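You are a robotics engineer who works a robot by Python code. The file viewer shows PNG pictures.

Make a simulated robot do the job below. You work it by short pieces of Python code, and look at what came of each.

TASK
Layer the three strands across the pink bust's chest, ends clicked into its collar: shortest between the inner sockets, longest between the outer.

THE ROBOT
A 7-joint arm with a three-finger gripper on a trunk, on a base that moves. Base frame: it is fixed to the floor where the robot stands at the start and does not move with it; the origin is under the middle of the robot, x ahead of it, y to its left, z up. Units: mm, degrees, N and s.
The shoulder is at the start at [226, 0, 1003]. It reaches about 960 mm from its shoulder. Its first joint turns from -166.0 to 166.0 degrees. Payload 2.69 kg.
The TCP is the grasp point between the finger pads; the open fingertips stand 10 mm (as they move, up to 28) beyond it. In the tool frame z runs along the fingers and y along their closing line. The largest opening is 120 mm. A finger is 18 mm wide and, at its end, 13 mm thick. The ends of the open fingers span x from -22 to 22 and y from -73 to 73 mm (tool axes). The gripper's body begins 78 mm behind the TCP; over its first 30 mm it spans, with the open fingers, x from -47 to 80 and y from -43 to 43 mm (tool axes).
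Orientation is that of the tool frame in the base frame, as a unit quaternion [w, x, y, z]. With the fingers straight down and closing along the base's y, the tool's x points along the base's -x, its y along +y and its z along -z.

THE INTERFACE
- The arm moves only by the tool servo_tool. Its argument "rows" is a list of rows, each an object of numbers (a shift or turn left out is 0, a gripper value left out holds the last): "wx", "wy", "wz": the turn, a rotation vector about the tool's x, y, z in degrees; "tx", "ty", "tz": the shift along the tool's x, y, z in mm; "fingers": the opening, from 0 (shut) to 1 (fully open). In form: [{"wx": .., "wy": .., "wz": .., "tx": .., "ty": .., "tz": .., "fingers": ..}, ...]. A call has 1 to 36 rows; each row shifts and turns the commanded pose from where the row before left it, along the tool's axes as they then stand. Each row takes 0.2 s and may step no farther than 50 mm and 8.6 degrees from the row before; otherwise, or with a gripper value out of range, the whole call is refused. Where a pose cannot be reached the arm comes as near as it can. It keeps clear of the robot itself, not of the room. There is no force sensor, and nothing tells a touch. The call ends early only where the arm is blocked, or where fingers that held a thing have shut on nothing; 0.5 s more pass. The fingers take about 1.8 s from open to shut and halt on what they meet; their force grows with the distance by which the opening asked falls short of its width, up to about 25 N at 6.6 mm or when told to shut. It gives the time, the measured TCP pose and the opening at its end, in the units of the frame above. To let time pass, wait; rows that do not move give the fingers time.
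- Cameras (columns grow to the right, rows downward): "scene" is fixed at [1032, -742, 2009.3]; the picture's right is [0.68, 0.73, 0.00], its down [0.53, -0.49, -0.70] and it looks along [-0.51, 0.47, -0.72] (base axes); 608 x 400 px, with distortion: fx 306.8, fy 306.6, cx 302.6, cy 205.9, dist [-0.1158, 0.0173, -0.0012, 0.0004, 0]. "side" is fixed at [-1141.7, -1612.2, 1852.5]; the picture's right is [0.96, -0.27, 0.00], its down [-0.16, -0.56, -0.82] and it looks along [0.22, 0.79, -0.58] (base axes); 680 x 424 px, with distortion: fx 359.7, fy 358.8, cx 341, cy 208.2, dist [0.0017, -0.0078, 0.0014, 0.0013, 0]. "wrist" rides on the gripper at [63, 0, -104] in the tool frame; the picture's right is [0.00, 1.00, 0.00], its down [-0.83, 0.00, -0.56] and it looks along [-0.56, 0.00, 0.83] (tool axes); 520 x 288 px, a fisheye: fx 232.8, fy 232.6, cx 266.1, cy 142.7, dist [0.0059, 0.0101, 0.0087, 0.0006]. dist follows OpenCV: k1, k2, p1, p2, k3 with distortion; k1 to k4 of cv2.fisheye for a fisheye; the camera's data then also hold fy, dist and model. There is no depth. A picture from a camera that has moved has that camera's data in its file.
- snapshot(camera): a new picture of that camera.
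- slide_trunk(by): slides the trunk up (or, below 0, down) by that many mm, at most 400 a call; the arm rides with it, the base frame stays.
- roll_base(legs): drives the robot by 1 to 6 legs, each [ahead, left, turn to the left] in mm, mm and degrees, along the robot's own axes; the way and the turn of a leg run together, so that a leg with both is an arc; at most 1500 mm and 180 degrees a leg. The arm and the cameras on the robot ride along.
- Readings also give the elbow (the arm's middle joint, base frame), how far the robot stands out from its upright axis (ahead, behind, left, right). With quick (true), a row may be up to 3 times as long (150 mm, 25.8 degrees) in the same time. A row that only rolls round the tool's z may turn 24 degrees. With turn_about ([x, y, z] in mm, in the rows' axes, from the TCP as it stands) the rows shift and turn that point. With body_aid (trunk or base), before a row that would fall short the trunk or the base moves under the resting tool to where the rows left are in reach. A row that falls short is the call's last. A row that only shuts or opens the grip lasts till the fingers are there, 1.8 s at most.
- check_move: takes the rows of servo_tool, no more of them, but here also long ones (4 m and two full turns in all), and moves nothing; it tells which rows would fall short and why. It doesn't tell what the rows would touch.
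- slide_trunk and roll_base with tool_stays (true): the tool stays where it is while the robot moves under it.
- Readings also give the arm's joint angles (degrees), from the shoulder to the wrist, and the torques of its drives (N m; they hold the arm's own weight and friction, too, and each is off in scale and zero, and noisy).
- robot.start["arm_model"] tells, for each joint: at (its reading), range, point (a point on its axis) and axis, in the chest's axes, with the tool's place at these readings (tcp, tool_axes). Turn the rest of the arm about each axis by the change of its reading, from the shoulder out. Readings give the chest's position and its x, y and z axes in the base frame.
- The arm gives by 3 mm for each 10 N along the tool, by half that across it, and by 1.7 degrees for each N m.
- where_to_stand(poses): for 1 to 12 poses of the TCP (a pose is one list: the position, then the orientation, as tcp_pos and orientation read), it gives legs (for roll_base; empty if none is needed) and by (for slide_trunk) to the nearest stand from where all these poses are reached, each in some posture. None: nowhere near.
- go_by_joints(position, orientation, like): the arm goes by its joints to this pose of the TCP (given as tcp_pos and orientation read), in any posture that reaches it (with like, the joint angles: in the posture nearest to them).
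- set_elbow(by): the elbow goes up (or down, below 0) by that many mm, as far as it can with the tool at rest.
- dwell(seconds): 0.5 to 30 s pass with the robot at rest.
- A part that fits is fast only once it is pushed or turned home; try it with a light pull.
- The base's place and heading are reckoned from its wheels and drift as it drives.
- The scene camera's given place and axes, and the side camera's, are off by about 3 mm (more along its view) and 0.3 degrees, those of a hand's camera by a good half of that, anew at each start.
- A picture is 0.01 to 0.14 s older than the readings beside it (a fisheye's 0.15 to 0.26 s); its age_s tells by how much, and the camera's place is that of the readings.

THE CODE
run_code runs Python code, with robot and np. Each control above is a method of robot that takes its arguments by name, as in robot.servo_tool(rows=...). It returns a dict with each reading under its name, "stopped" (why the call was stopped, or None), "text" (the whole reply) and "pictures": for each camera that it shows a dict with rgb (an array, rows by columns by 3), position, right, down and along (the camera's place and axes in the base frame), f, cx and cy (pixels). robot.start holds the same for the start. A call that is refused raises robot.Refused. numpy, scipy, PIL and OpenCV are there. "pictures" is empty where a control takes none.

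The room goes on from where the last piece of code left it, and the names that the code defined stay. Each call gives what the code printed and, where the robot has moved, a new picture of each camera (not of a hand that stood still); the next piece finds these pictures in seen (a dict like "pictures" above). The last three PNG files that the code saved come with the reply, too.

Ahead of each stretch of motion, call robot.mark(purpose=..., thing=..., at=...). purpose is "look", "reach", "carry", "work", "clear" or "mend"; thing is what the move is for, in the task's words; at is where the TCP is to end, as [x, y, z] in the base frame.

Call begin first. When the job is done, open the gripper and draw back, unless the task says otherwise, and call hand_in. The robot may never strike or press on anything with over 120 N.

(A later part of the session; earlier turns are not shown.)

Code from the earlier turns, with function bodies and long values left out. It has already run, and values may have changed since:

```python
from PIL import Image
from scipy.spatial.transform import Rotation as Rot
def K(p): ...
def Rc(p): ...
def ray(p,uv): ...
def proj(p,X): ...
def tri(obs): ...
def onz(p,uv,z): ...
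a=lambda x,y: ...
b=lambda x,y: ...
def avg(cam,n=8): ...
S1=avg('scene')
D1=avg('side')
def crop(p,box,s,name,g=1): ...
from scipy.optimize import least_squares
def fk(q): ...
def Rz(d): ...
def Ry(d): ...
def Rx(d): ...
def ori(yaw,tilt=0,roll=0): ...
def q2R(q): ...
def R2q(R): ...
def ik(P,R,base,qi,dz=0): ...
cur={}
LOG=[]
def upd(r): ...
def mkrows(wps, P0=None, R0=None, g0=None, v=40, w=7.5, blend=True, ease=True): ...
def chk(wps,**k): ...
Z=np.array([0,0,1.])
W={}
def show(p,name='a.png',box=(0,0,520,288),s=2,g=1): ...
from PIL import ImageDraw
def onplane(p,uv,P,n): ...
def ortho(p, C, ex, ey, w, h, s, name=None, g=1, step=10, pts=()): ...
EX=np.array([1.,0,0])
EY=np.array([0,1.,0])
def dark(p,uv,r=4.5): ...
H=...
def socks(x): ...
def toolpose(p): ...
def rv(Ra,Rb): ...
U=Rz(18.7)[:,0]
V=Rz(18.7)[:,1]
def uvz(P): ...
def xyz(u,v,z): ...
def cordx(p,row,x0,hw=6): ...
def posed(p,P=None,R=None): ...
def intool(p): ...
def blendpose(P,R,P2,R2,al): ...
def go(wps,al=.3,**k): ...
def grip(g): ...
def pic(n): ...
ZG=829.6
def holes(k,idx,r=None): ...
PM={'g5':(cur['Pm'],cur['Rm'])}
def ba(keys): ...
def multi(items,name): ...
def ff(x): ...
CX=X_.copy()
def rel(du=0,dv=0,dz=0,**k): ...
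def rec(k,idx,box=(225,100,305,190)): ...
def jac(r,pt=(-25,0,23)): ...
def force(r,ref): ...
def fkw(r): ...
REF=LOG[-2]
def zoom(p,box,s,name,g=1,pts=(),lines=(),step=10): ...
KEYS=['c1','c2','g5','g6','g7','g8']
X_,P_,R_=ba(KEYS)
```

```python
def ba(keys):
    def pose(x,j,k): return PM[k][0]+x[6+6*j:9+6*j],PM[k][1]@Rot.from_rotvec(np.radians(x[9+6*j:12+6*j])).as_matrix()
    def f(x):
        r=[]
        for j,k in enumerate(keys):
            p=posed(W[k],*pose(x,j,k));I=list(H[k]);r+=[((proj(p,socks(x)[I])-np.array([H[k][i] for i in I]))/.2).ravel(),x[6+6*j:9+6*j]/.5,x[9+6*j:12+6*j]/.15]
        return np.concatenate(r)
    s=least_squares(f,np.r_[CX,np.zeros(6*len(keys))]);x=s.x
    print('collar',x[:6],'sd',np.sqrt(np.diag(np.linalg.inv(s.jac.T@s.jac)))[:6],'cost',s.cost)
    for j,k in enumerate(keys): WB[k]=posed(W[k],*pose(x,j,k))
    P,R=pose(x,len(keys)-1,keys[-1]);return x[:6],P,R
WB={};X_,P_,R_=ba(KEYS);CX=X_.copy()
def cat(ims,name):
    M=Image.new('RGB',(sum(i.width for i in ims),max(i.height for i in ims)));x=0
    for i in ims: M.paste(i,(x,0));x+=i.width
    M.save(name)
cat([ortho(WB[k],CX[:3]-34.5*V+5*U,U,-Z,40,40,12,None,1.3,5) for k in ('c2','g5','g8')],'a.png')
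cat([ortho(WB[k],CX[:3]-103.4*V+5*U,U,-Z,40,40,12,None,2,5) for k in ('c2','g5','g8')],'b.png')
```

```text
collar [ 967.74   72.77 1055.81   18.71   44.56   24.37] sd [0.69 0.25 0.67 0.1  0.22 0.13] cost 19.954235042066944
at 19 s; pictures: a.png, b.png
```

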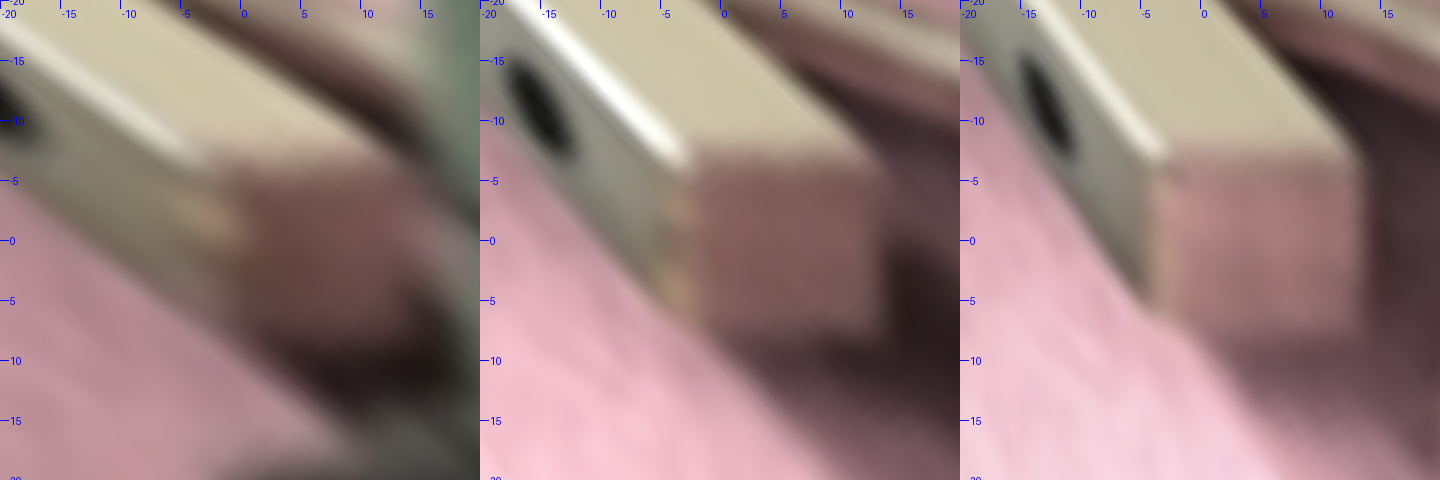

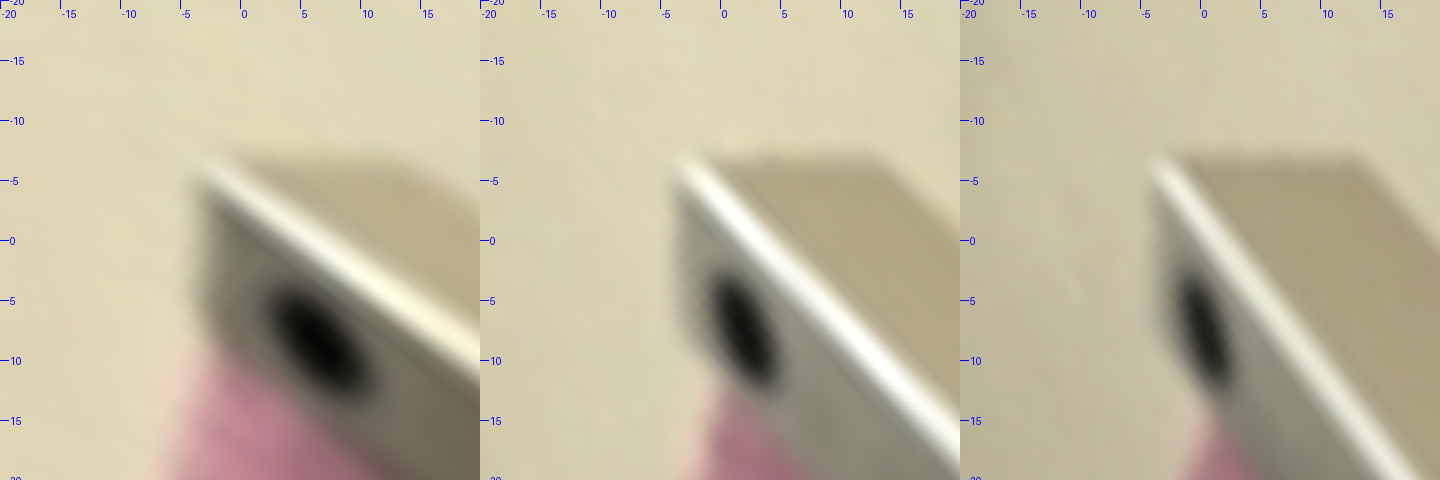

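```python
robot.mark(purpose='work',thing='press the gold end into the left middle socket',at=(cur['P']+6.3*Z).tolist())
rel(-1,0,6.3,v=3)
rec('g9',[0,1,2]);force(LOG[-1],REF)
KEYS+=['g9']
X_,P_,R_=ba(KEYS);print(P_,cur['P'],rv(ori(18.7),R_),R_.T@(socks(X_)[4]-P_))
multi([(W[k],(245,100,285,175),12) for k in ('g6','g8','g9')],'a.png')
```

```text
t 19.6 P [ 922.8  131.2 1079.4] gap 10.4 q [25.8, 115.6, -73.9, 70.8, 111.0, -112.3, 33.9] stop None
  err uvz [-1.4  -0.4  -2.86] [-0.24  0.37 -0.13] 4 rows; tq [-0.86, 21.93, 10.67, -3.41, -1.16, 0.88, -0.09]
{0: (array([ 72.12, 144.23]), array([-3.29,  3.75])), 1: (array([ 91.76, 144.26]), array([-3.15,  3.9 ])), 2: (array([114.27, 144.43]), array([-3.07,  4.2 ]))}
force on hand uvz [-5.15  1.49 -5.72] resid [-0.11  0.9  -0.77  0.12 -0.01  0.01 -0.12]
collar [ 967.53   72.64 1056.13   18.7    44.5    24.33] sd [0.65 0.24 0.65 0.1  0.21 0.13] cost 22.412881463583393
[ 922.32  132.19 1078.89] [ 923.58  132.34 1082.26] [-0.41  0.32 -0.24] [-23.84  -2.34  22.6 ]
at 20 s; pictures: scene, wrist, side, a.png
```

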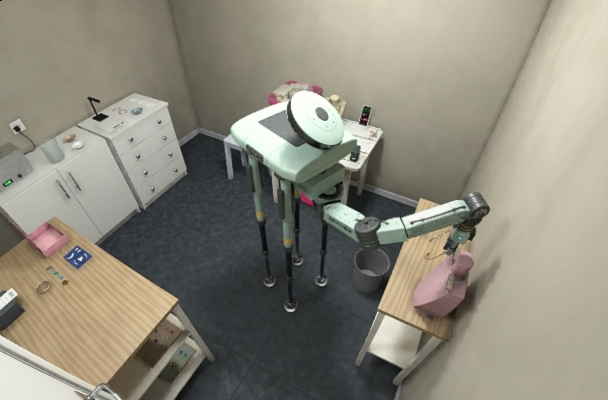

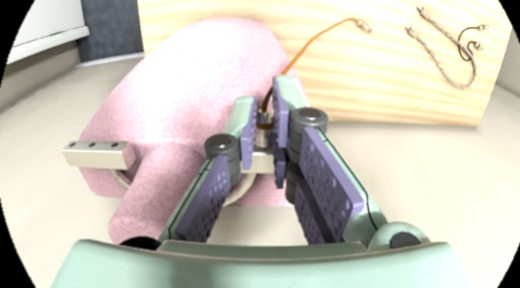

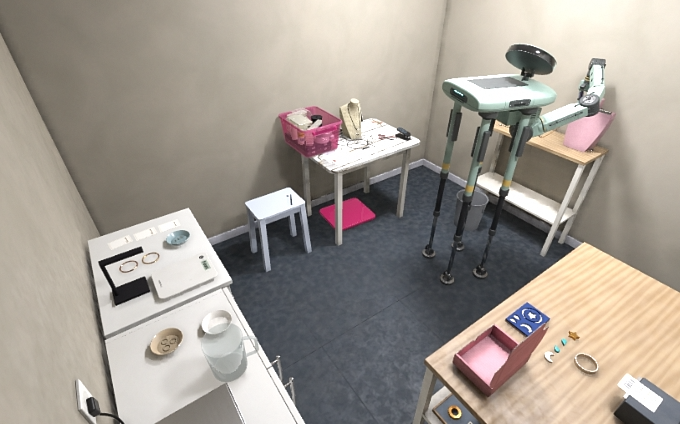

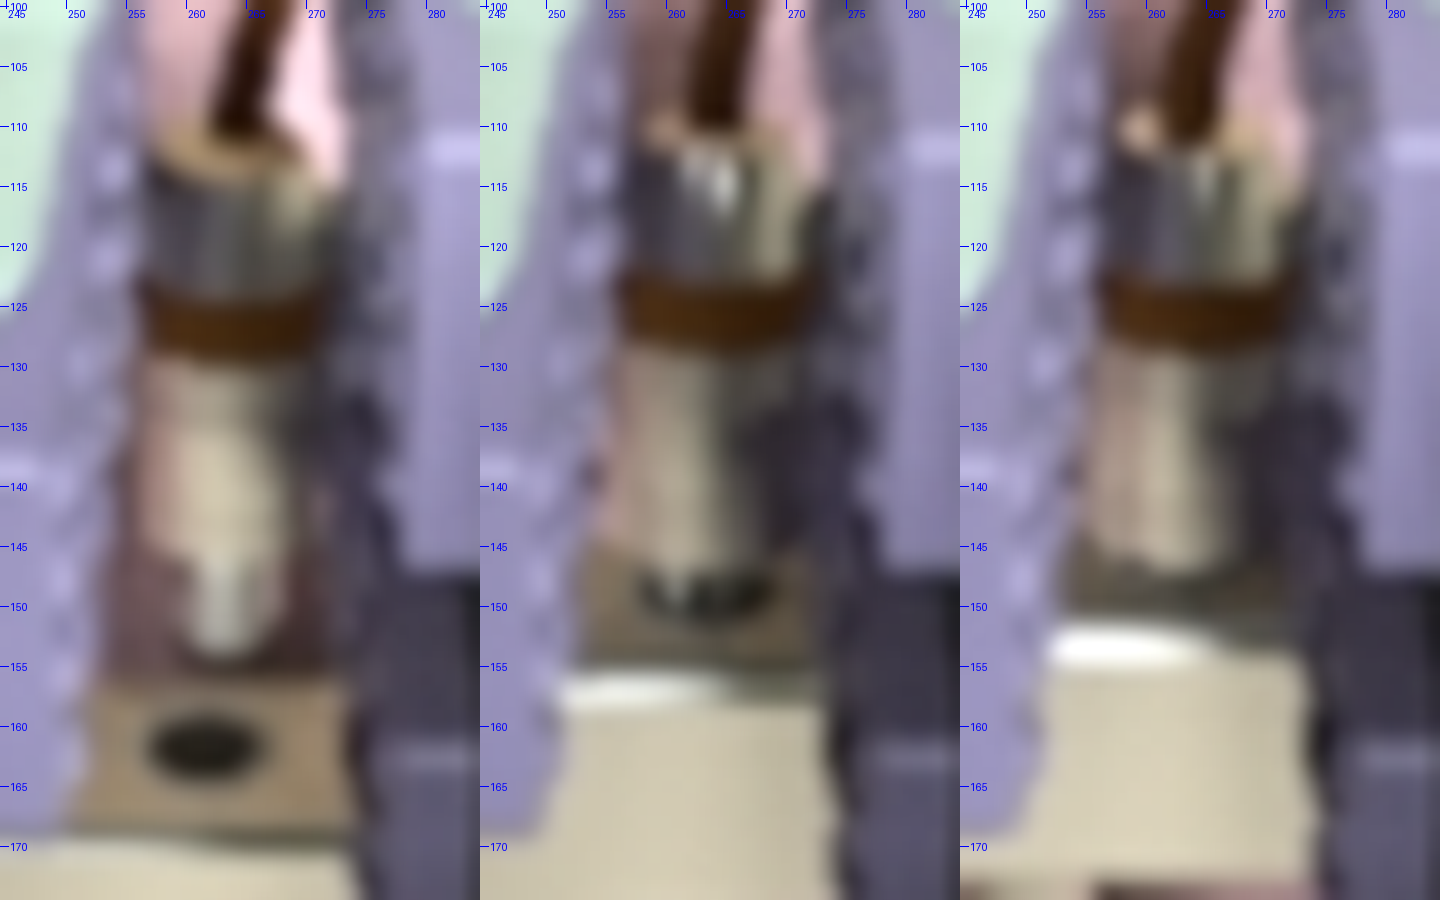

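```python
rel(4.5,0,-3,v=3)
def step(k,idx=(0,1,2),si=4,prev=()):
    rec(k,list(idx));force(LOG[-1],REF);KEYS.append(k)
    X_,P_,R_=ba(KEYS);print('hand',uvz(P_),'cmd',uvz(cur['P']),rv(cur['R'],R_),'socket in tool',R_.T@(socks(X_)[si]-P_))
    multi([(W[j],(245,100,285,175),12) for j in tuple(prev)+(k,)],'a.png')
step('g10',prev=('g8','g9'))
```

```text
t 20.2 P [ 923.   131.  1079.8] gap 10.4 q [25.4, 115.5, -74.1, 70.2, 110.8, -112.6, 33.5] stop None
  err uvz [-5.91 -0.41 -0.04] [-0.22  0.58 -0.38] 2 rows; tq [-2.35, 19.18, 8.87, -4.91, -2.76, 3.24, 0.0]
{0: (array([ 72.77, 141.7 ]), array([1.34, 3.7 ])), 1: (array([ 92.5 , 141.59]), array([1.48, 3.86])), 2: (array([115.06, 141.66]), array([1.42, 4.2 ]))}
force on hand uvz [-17.03   1.59  -0.79] resid [-1.14  0.74 -0.75 -0.17 -0.07 -0.07 -0.03]
collar [ 967.07   72.62 1056.34   18.7    44.4    24.27] sd [0.62 0.24 0.63 0.09 0.21 0.12] cost 26.091250064379096
hand [ -25.4    69.68 1079.75] cmd [ -20.34   70.01 1079.26] [-0.15  0.53 -0.49] socket in tool [-22.79  -1.81  23.22]
at 20 s; pictures: scene, wrist, side, a.png
```

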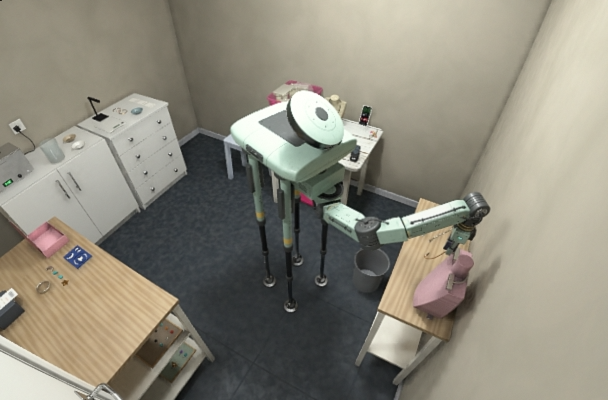

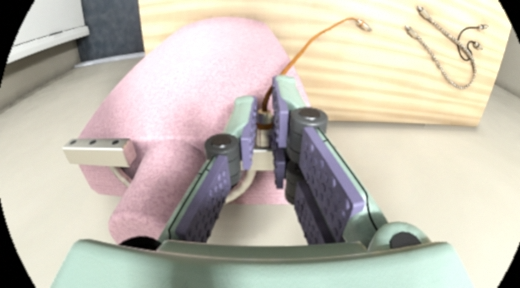

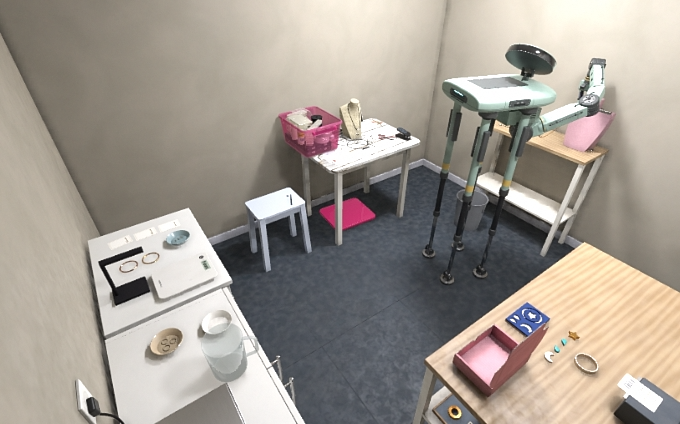

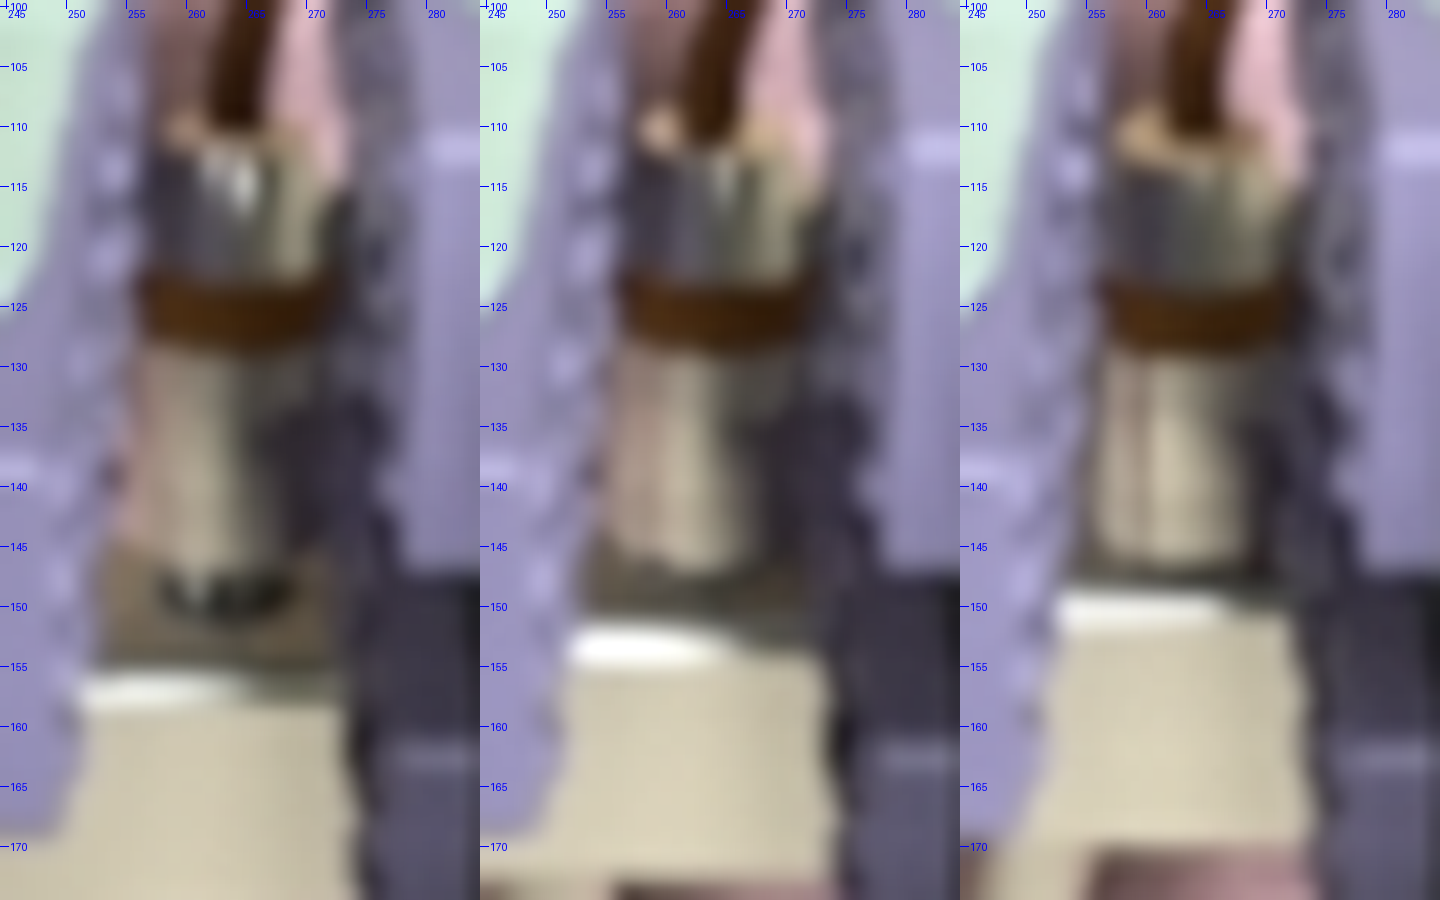

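```python
rel(-8.2,0,0.3,v=4)
step('g11',prev=('g6','g10'))
```

```text
t 21.2 P [ 922.5  131.  1079.3] gap 10.4 q [26.9, 116.1, -74.2, 72.2, 111.5, -110.9, 34.3] stop None
  err uvz [ 1.97 -0.32 -0.52] [-0.22 -0.52 -0.14] 4 rows; tq [-1.08, 19.78, 9.28, -1.0, 0.71, -1.51, -0.06]
{0: (array([ 72.8 , 142.28]), array([-2.47, -3.53])), 1: (array([ 92.58, 142.13]), array([-2.22, -3.84])), 2: (array([115.06, 142.12]), array([-2.16, -4.02]))}
force on hand uvz [ 6.26  0.36 -0.02] resid [-0.17  0.75 -0.68 -0.04  0.01  0.01 -0.06]
collar [ 966.77   72.58 1056.49   18.69   44.33   24.23] sd [0.6  0.23 0.61 0.09 0.2  0.12] cost 28.343950549161267
hand [ -25.86   69.84 1079.35] cmd [ -28.54   70.01 1079.56] [-0.2  -0.56 -0.25] socket in tool [-22.53  -1.93  23.1 ]
at 21 s; pictures: scene, wrist, side, a.png
```

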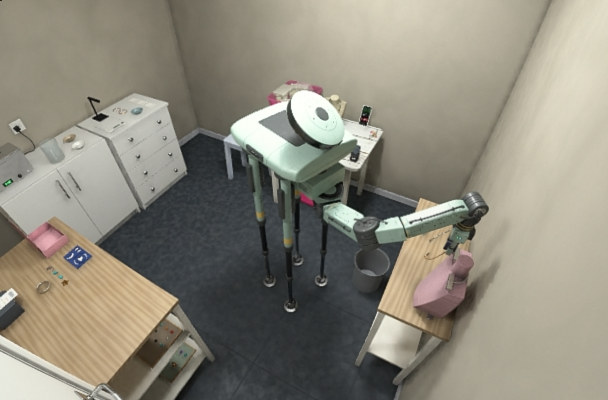

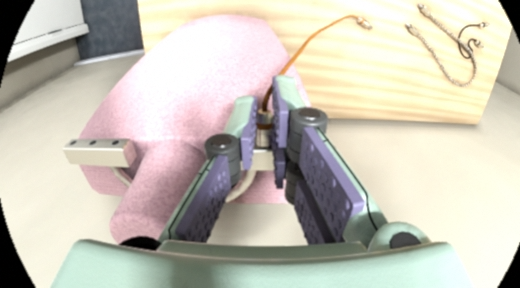

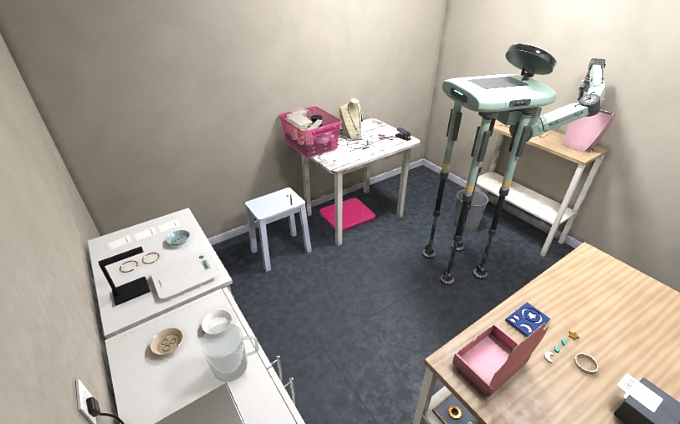

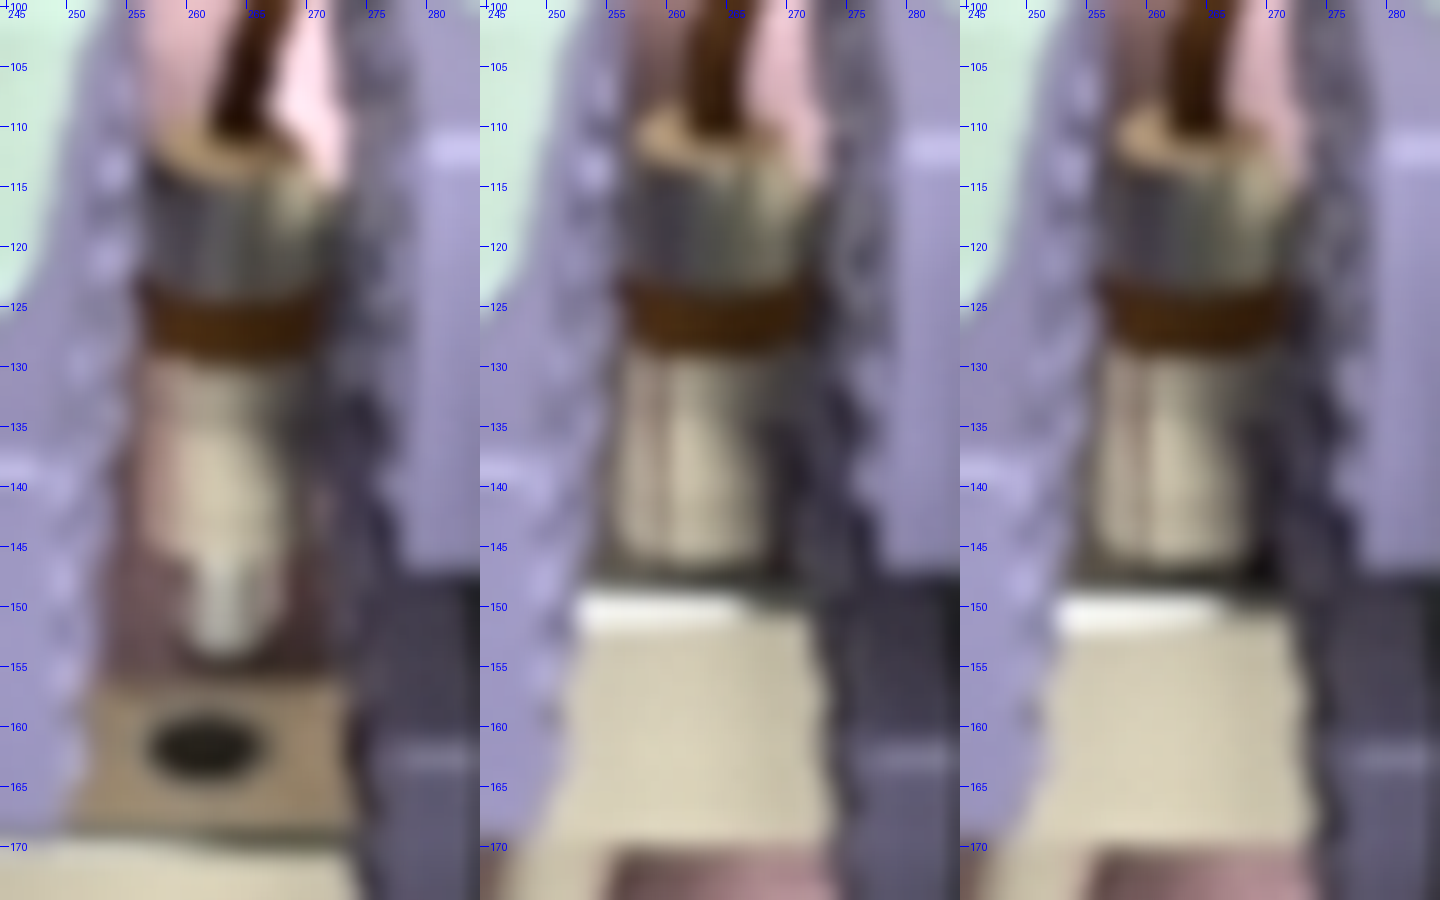

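```python
CX=ba(KEYS)[0].copy();print(uvz(socks(CX)))
p=WB['g11'];E=onz(p,(363,22),805);print(E,uvz(E))
S3=avg('scene',4)
cat([ortho(p,E,EY,EX,120,120,5,None,2,10),ortho(WB['g5'],E,EY,EX,120,120,5,None,2,10)],'a.png')
# bust model: half width and front offset against height
def hw(z): return np.interp(z,[801,1049],[66,112])
def uf(v,z):
    t=np.clip((1049-z)/248,0,1);return -(82*np.sin(t*np.pi/2)**1.0)+ (v/hw(z))**2*(6+14*t)
def bustlines():
    L=[]
    for z in np.linspace(801,1049,7):
        vs=np.linspace(-1,1,15)*hw(z);L.append([xyz(uf(v,z),v,z) for v in vs])
    for s_ in(-1,0,1): L.append([xyz(uf(s_*hw(z),z),s_*hw(z),z) for z in np.linspace(801,1049,15)])
    return L
cat([zoom(WB['c2'],(90,0,330,200),3,None,2,lines=[proj(WB['c2'],l) for l in bustlines()]),zoom(WB['c1'],(170,0,410,200),3,None,2,lines=[proj(WB['c1'],l) for l in bustlines()])],'b.png')
cat([zoom(S1,(405,240,480,325),8,None,lines=[proj(S1,l) for l in bustlines()],pts=proj(S1,socks(CX))),zoom(D1,(555,90,625,160),9,None,2,lines=[proj(D1,l) for l in bustlines()],pts=proj(D1,socks(CX)))],'c.png')
```

```text
collar [ 966.77   72.58 1056.49   18.69   44.33   24.23] sd [0.6  0.23 0.61 0.09 0.2  0.12] cost 28.343950549161267
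[[  -3.1   -93.24 1056.49]
 [  -3.1   -69.01 1056.49]
 [  -3.09  -44.77 1056.49]
 [  -3.08   43.89 1056.49]
 [  -3.08   68.12 1056.49]
 [  -3.07   92.35 1056.49]]
[831.14 268.58 805.  ] [-68.72 228.69 805.  ]
at 21 s; pictures: a.png, b.png, c.png
```

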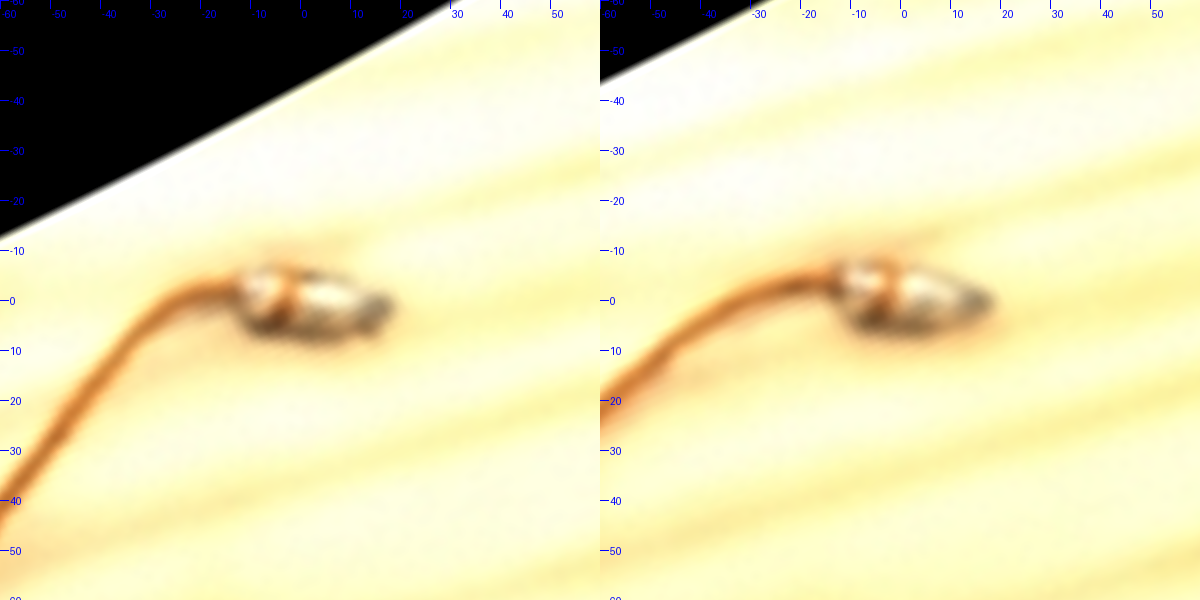

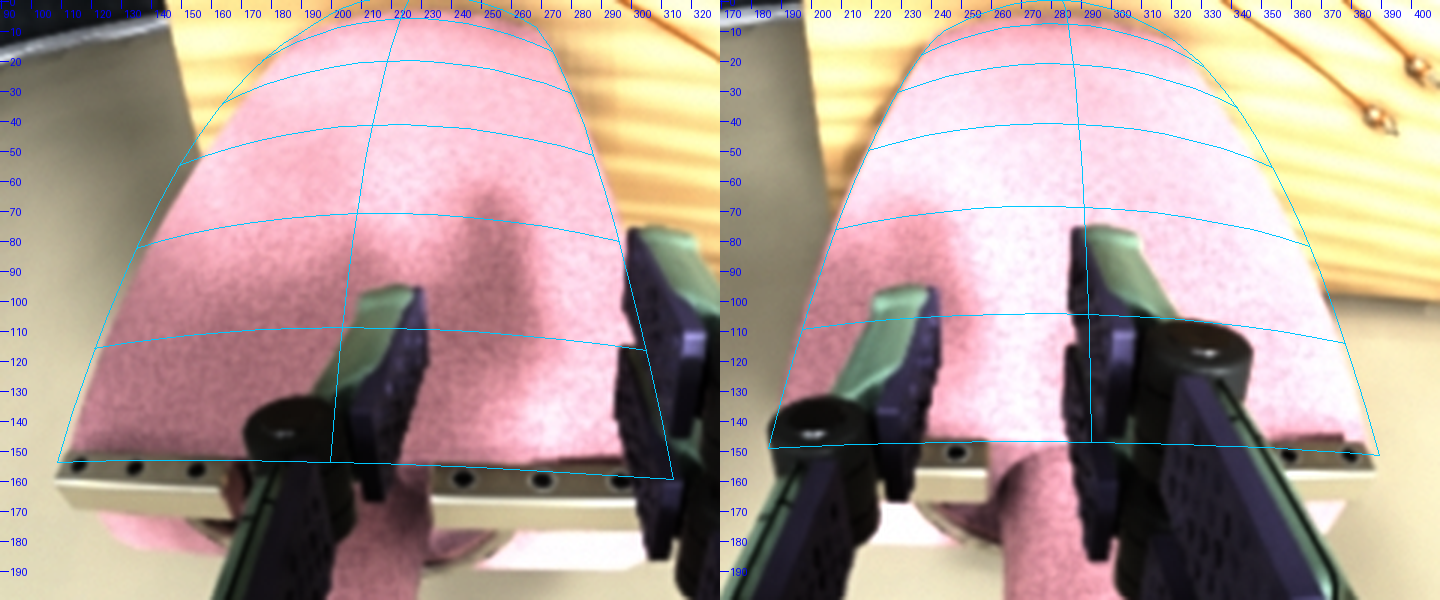

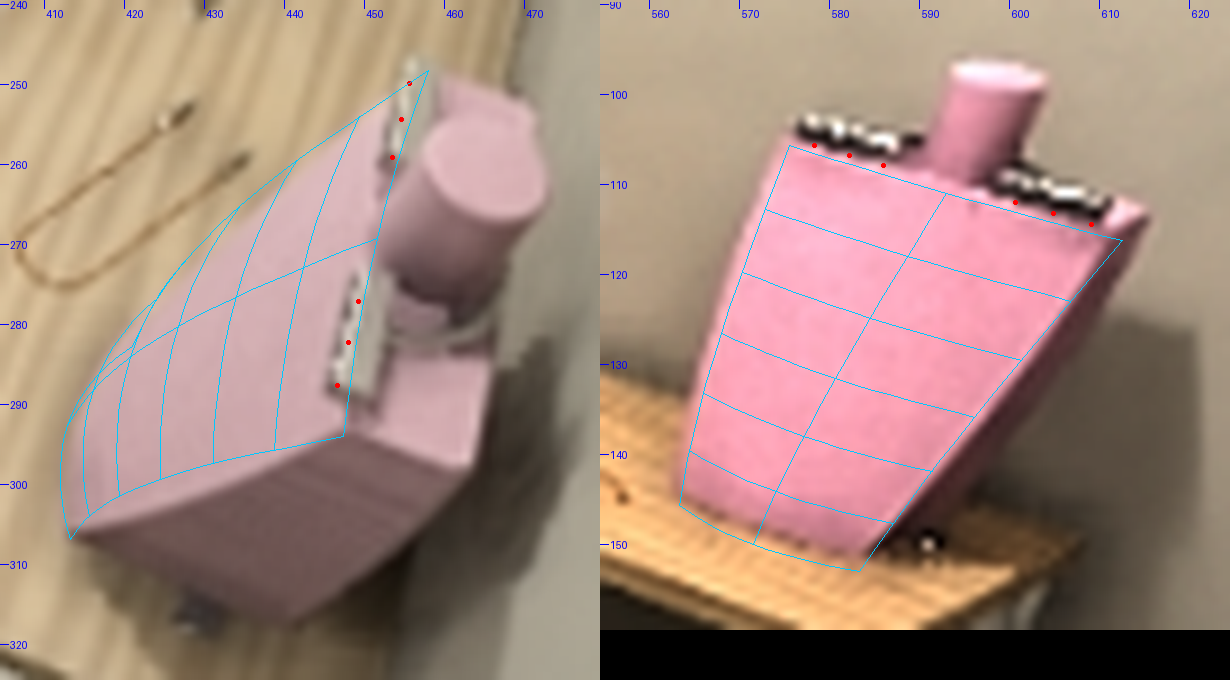

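```python
robot.mark(purpose='clear',thing='first end of the gold strand',at=xyz(-32,71,1100).tolist())
go([(cur['P']+1.8*U,cur['R'],26)],al=0);grip(26)
pic('g12');multi([(W[j],(225,100,305,175),9) for j in ('g11','g12')],'b.png')
robot.mark(purpose='reach',thing='second end of the middle (gold) strand',at=[829,255,829.5])
go([(xyz(-32,71,1100),ori(18.7)),(xyz(-50,150,1095),ori(35)),(xyz(-68,215,1000),ori(60)),(xyz(-73,222,900),ori(78)),((828.3,255.5,850),ori(82))])
zoom(pic('h1'),(215,60,315,150),10,'a.png',1.2)
```

```text
t 22.0 P [ 922.6  130.6 1078.9] gap 26.0 q [26.6, 116.1, -74.4, 71.9, 111.5, -111.2, 34.2] stop None
  err uvz [-0.19 -1.3  -1.09] [ 0.07 -0.08 -0.04] 1 rows; tq [-2.04, 19.9, 9.4, -2.2, 0.06, -0.23, -0.06]
t 22.3 P [ 922.7  130.7 1078.9] gap 26.0 q [26.6, 116.1, -74.4, 71.9, 111.5, -111.3, 34.2] stop None
  err uvz [ 0.54 -1.27 -0.66] [ 0.09 -0.16  0.09] [-1.74, 19.9, 9.42, -2.11, 0.03, -0.18, -0.06]
t 25.1 P [828.4 255.  849.9] gap 26.0 q [20.7, 96.2, -82.9, 101.5, 97.5, -95.5, -0.7] stop None
  err uvz [ 0.1  -0.35  0.11] [ 0.04 -0.06 -0.37] 12 rows; tq [-2.22, 18.59, 11.09, -0.7, -0.05, -0.26, -0.09]
at 25 s; pictures: scene, wrist, side, b.png, a.png
```

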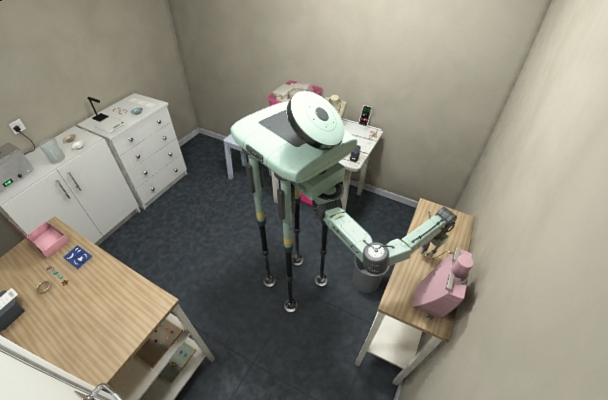

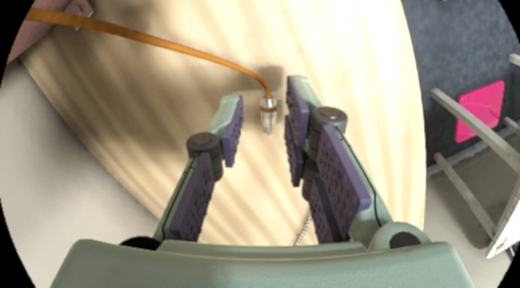

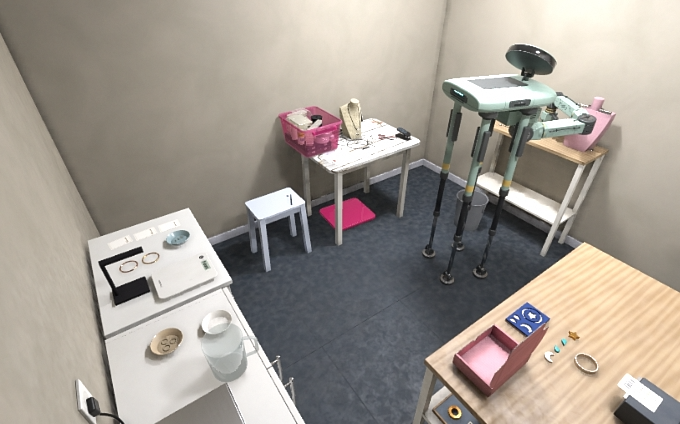

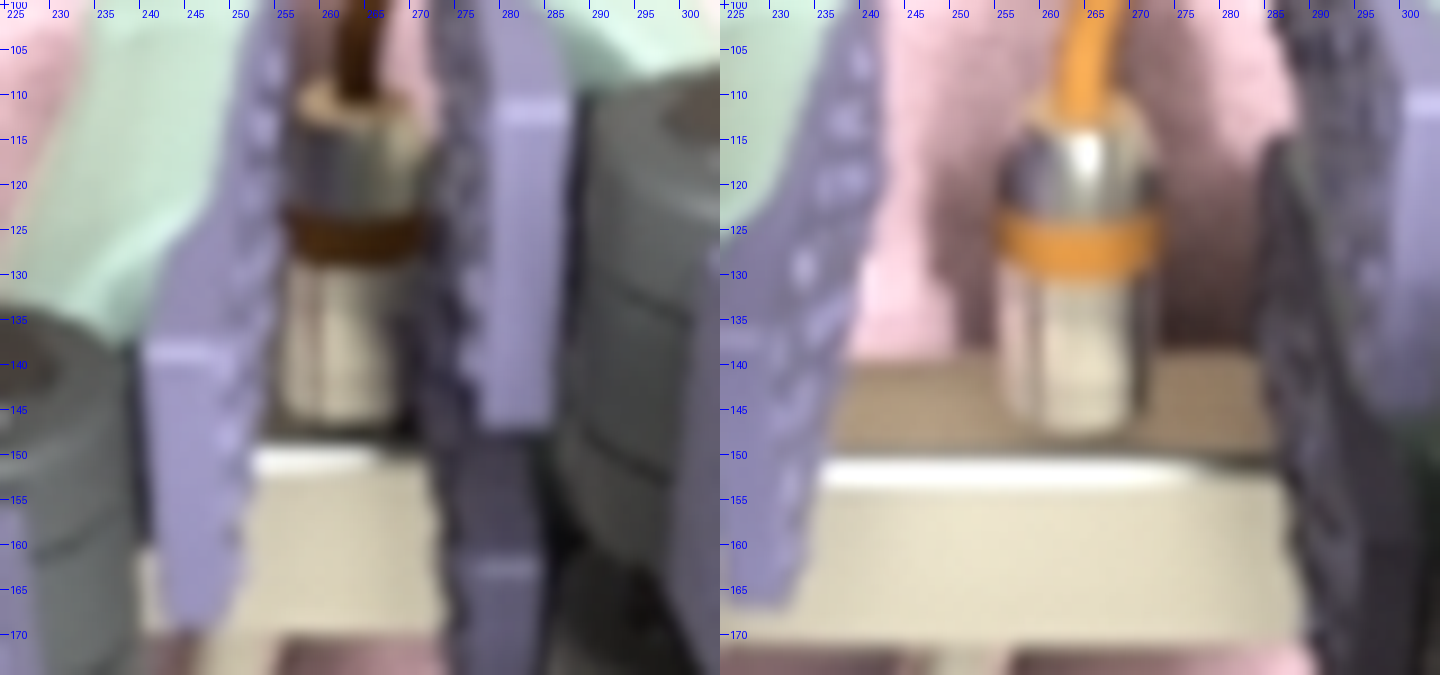

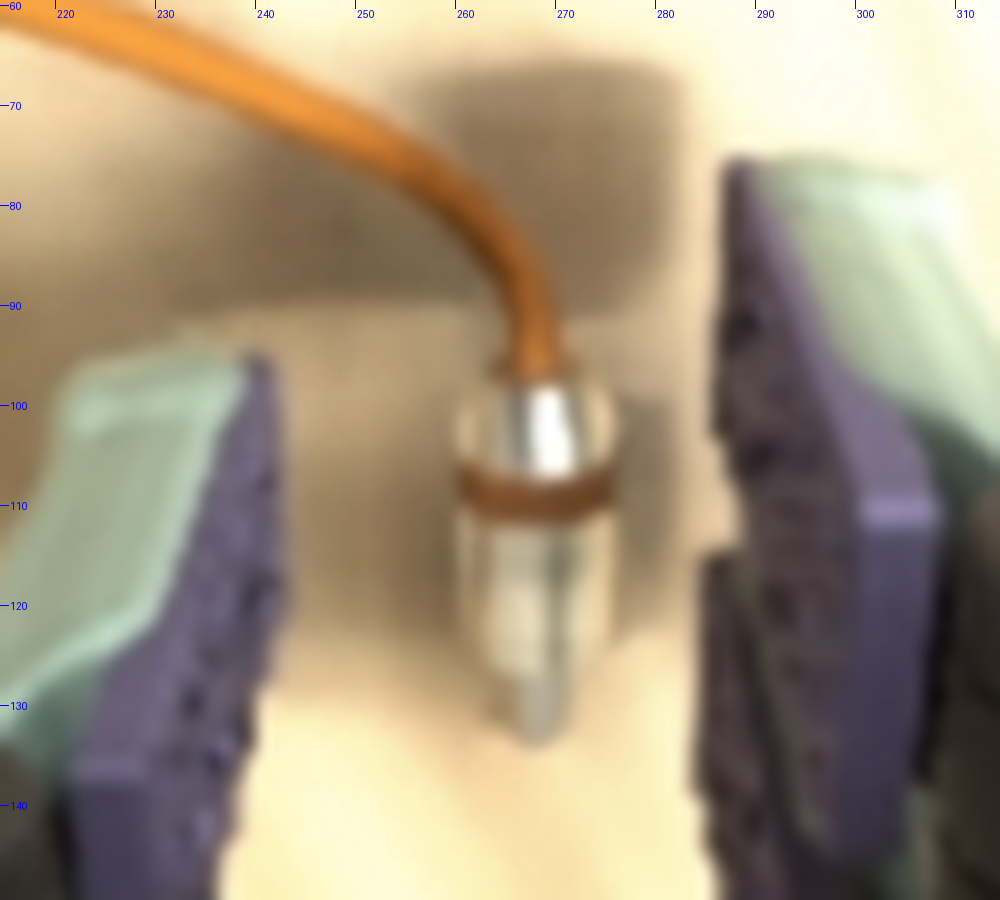

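```python
ZP=803.7  # height of a lying end's axis as the hand camera sees it
def plan_grasp(p,rear,tip,ringpx=None,tgt=(263.8,154.3),zg=ZG,yaw=None):
    A=onz(p,rear,ZP);B=onz(p,tip,ZP);y=np.degrees(np.arctan2(*(B-A)[1::-1]));print('rear',A,'tip',B,'len',np.linalg.norm(B-A),'yaw',y)
    R=ori(y if yaw is None else yaw);t=onz(intool(p),tgt,zg-ZP);G=B-R@t;print('G',G,'shift in tool',cur['R'].T@(G-cur['P']));return G,R
print(onz(posed(W['g2'],np.array([870.05,251.93,844.2]),ori(82)),(263.7,138),ZP),onz(posed(W['g3'],np.array([869.6,250.9,829]),ori(82)),(264.2,153),ZP))
G,R=plan_grasp(W['h1'],(268,95.5),(268.1,134),yaw=82)
go([(G+8*Z,R),(G,R)],v=10)
pic('h2');print(LOG[-1]['joint torques']);multi([(W[j],(225,70,305,165),8) for j in ('g3','h2')],'a.png')
```

```text
[876.02 281.66 803.7 ] [875.47 283.2  803.7 ]
rear [826.92 254.5  803.7 ] tip [831.04 285.77 803.7 ] len 31.53418380516057 yaw 82.47840754397016
G [824.67 251.94 829.6 ] shift in tool [ 3.95  3.18 20.43]
t 26.4 P [825.7 251.4 830.8] gap 26.0 q [21.5, 94.5, -84.3, 103.2, 95.7, -94.3, 0.4] stop None
  err uvz [ 0.96 -0.71  1.31] [-0.01 -0.11  0.19] 4 rows; tq [-1.79, 18.13, 11.23, 0.03, 0.04, -0.16, -0.09]
[-1.79, 18.13, 11.23, 0.03, 0.04, -0.16, -0.09]
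at 26 s; pictures: scene, wrist, side, a.png
```

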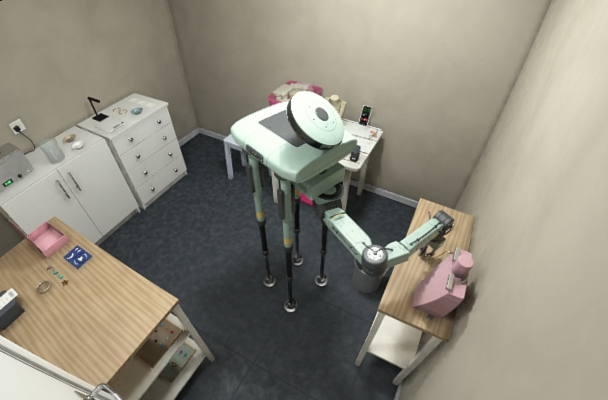

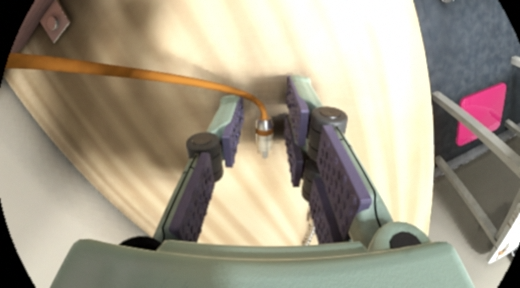

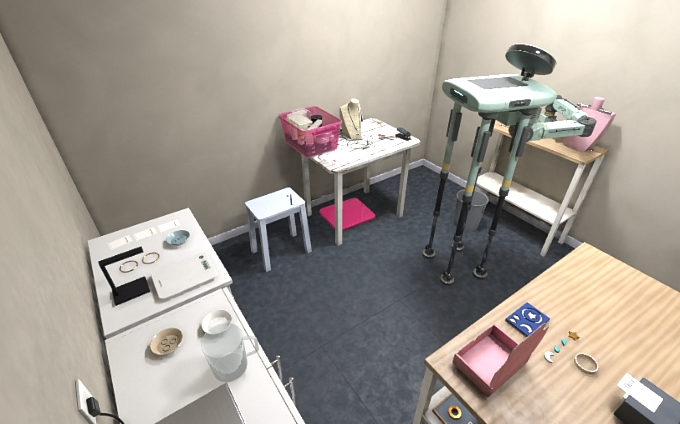

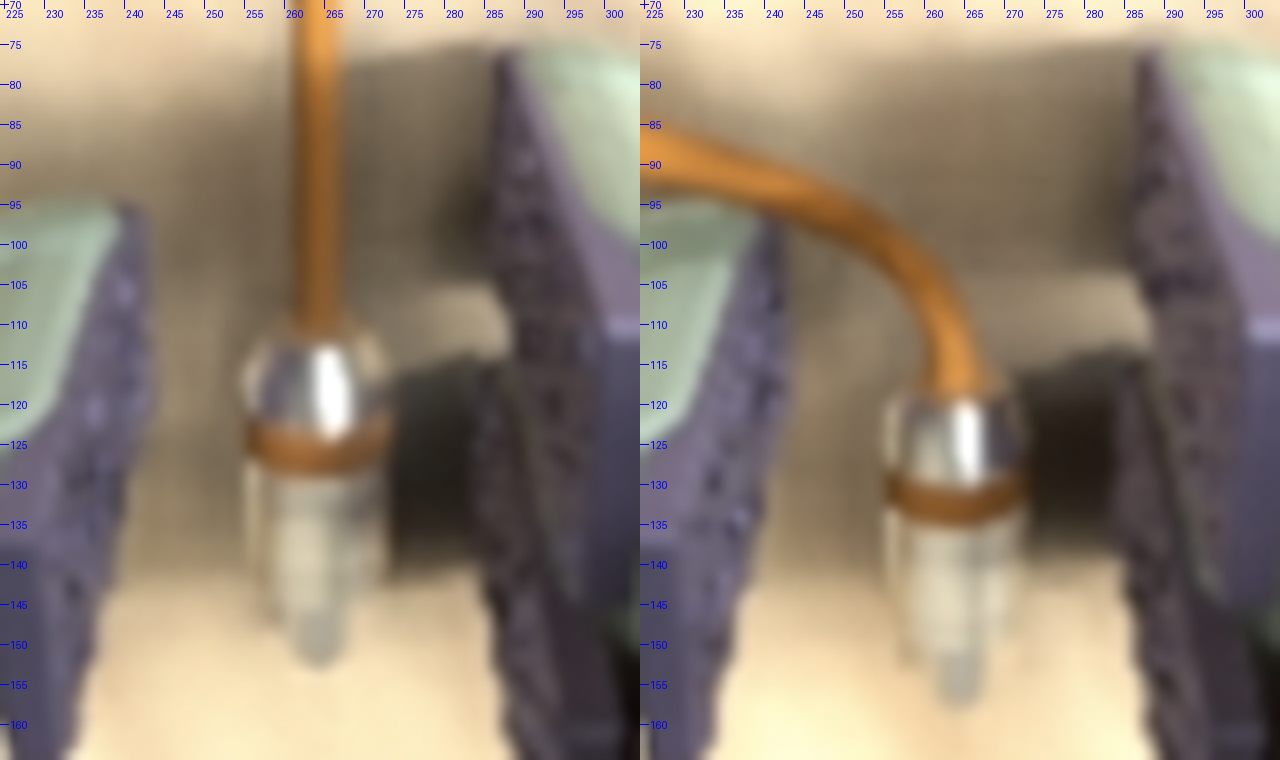

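```python
def relt(x=0,y=0,z=0,**k): return go([(cur['P']+cur['R']@np.array([x,y,z]),cur['R'])],al=0,**k)
relt(-4,0,0.9);grip(0)
pic('h3');multi([(W[j],(225,70,305,165),8) for j in ('g4','h3')],'a.png')
wp=[(xyz(-80,208,870),ori(78)),(xyz(-95,140,985),ori(50)),(xyz(-85,20,1060),ori(26)),(xyz(-65,-55,1080),ori(18.7)),(xyz(-44,-67.3,1081.2),ori(18.7))];chk(wp)
```

```text
t 26.9 P [826.  255.9 828.8] gap 26.0 q [20.9, 94.4, -84.4, 102.7, 95.5, -94.3, 0.5] stop None
  err uvz [ 0.55 -0.14 -0.36] [ 0.02 -0.05  0.15] 1 rows; tq [-1.93, 18.06, 11.27, -0.41, 0.02, -0.31, -0.06]
t 27.9 P [826.  255.7 828.8] gap 10.2 q [20.9, 94.4, -84.5, 102.7, 95.5, -94.3, 0.5] stop None
  err uvz [ 0.37 -0.23 -0.3 ] [-0.01 -0.13  0.22] [-1.97, 18.11, 11.36, -0.02, 0.0, -0.2, -0.08]
13 every row is in reach
at 28 s; pictures: scene, wrist, side, a.png
```

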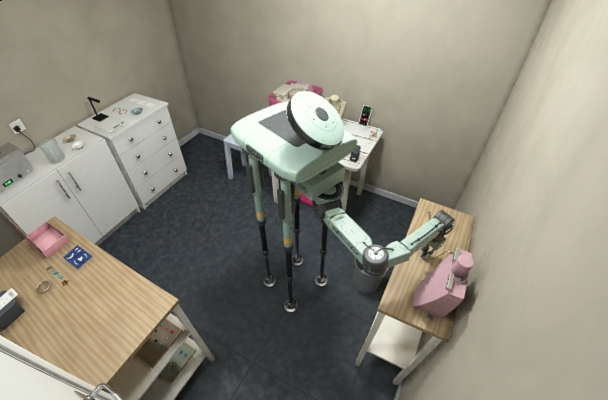

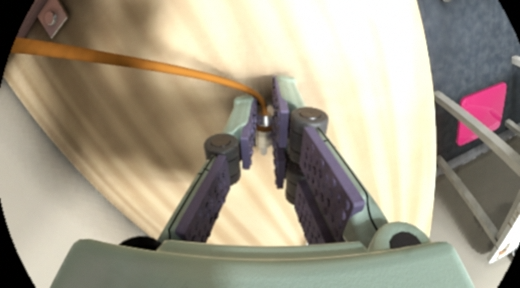

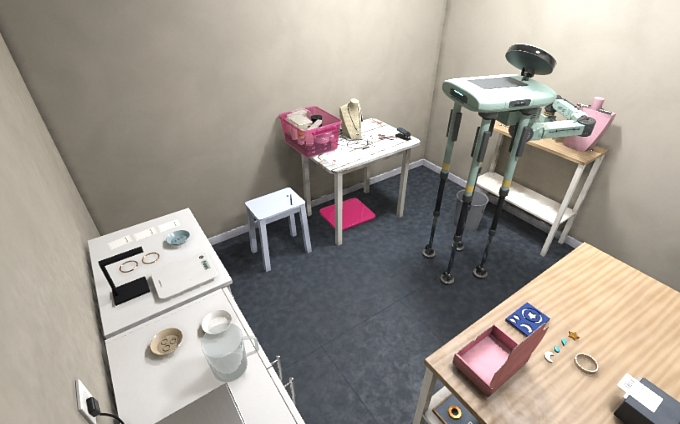

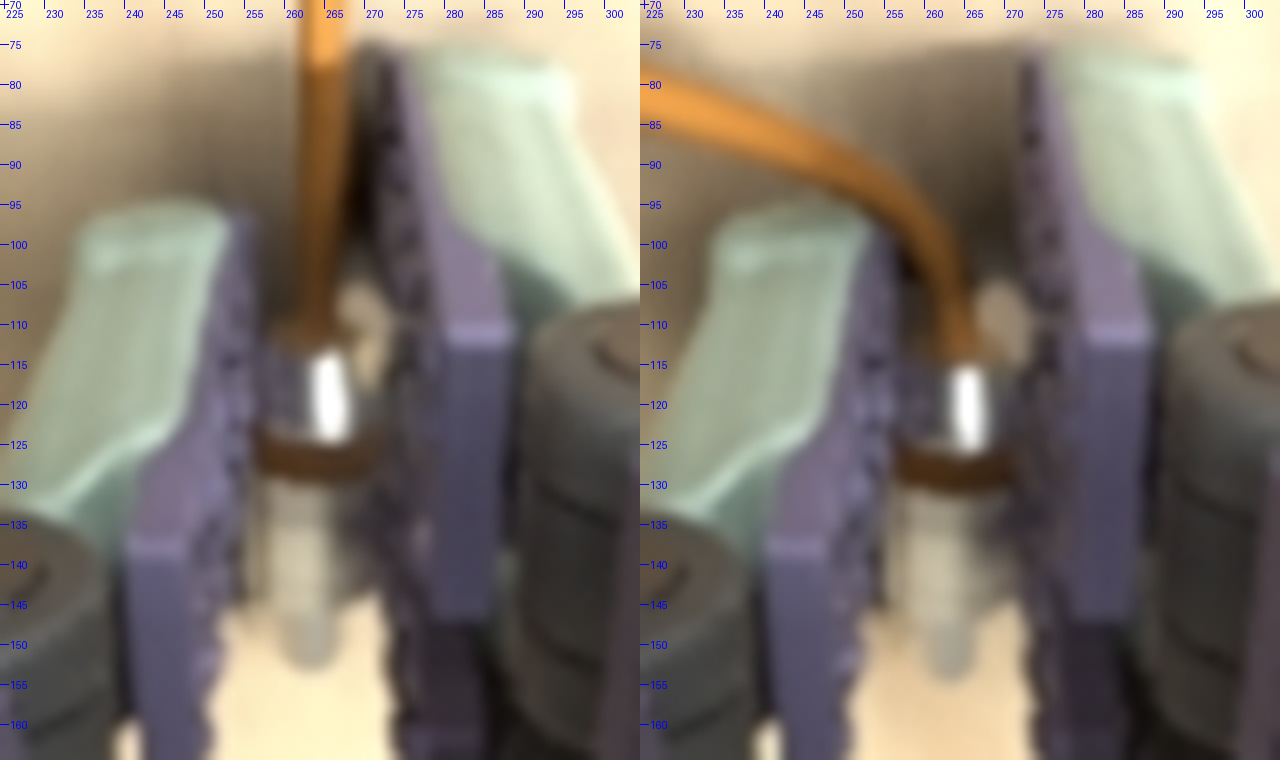

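```python
robot.mark(purpose='carry',thing='second end of the gold strand, to the right middle socket',at=xyz(-27,-67.3,1081).tolist())
wp[-1]=(xyz(-42,-67.3,1081.0),ori(18.7))
go(wp,v=34,w=7);REF=LOG[-1]
step('h4',idx=(1,3),si=1,prev=('g6',));zoom(W['h4'],(330,100,480,200),8,'b.png',pts=list(H['h4'].values()))
```

```text
t 31.4 P [ 949.7   -3.8 1080.3] gap 10.2 q [38.1, 113.7, -72.0, 68.1, 107.1, -114.1, 18.8] stop None
  err uvz [-1.75  0.48 -0.9 ] [-0.2  -0.1  -0.18] 15 rows; tq [-1.36, 20.5, 9.54, -1.35, -0.04, -0.14, -0.04]
{1: (array([265.11, 163.82]), array([1.73, 2.42])), 3: (array([405.81, 160.86]), array([0.75, 1.63]))}
force on hand uvz [ 0.  0. -0.] resid [0. 0. 0. 0. 0. 0. 0.]
collar [ 965.95   72.85 1057.36   18.74   44.05   24.08] sd [0.42 0.2  0.44 0.08 0.15 0.09] cost 31.171170730169912
hand [ -44.02  -67.46 1079.99] cmd [ -42.52  -67.16 1080.73] [-0.19 -0.06 -0.03] socket in tool [-40.25  -0.75  22.69]
at 31 s; pictures: scene, wrist, side, a.png, b.png
```

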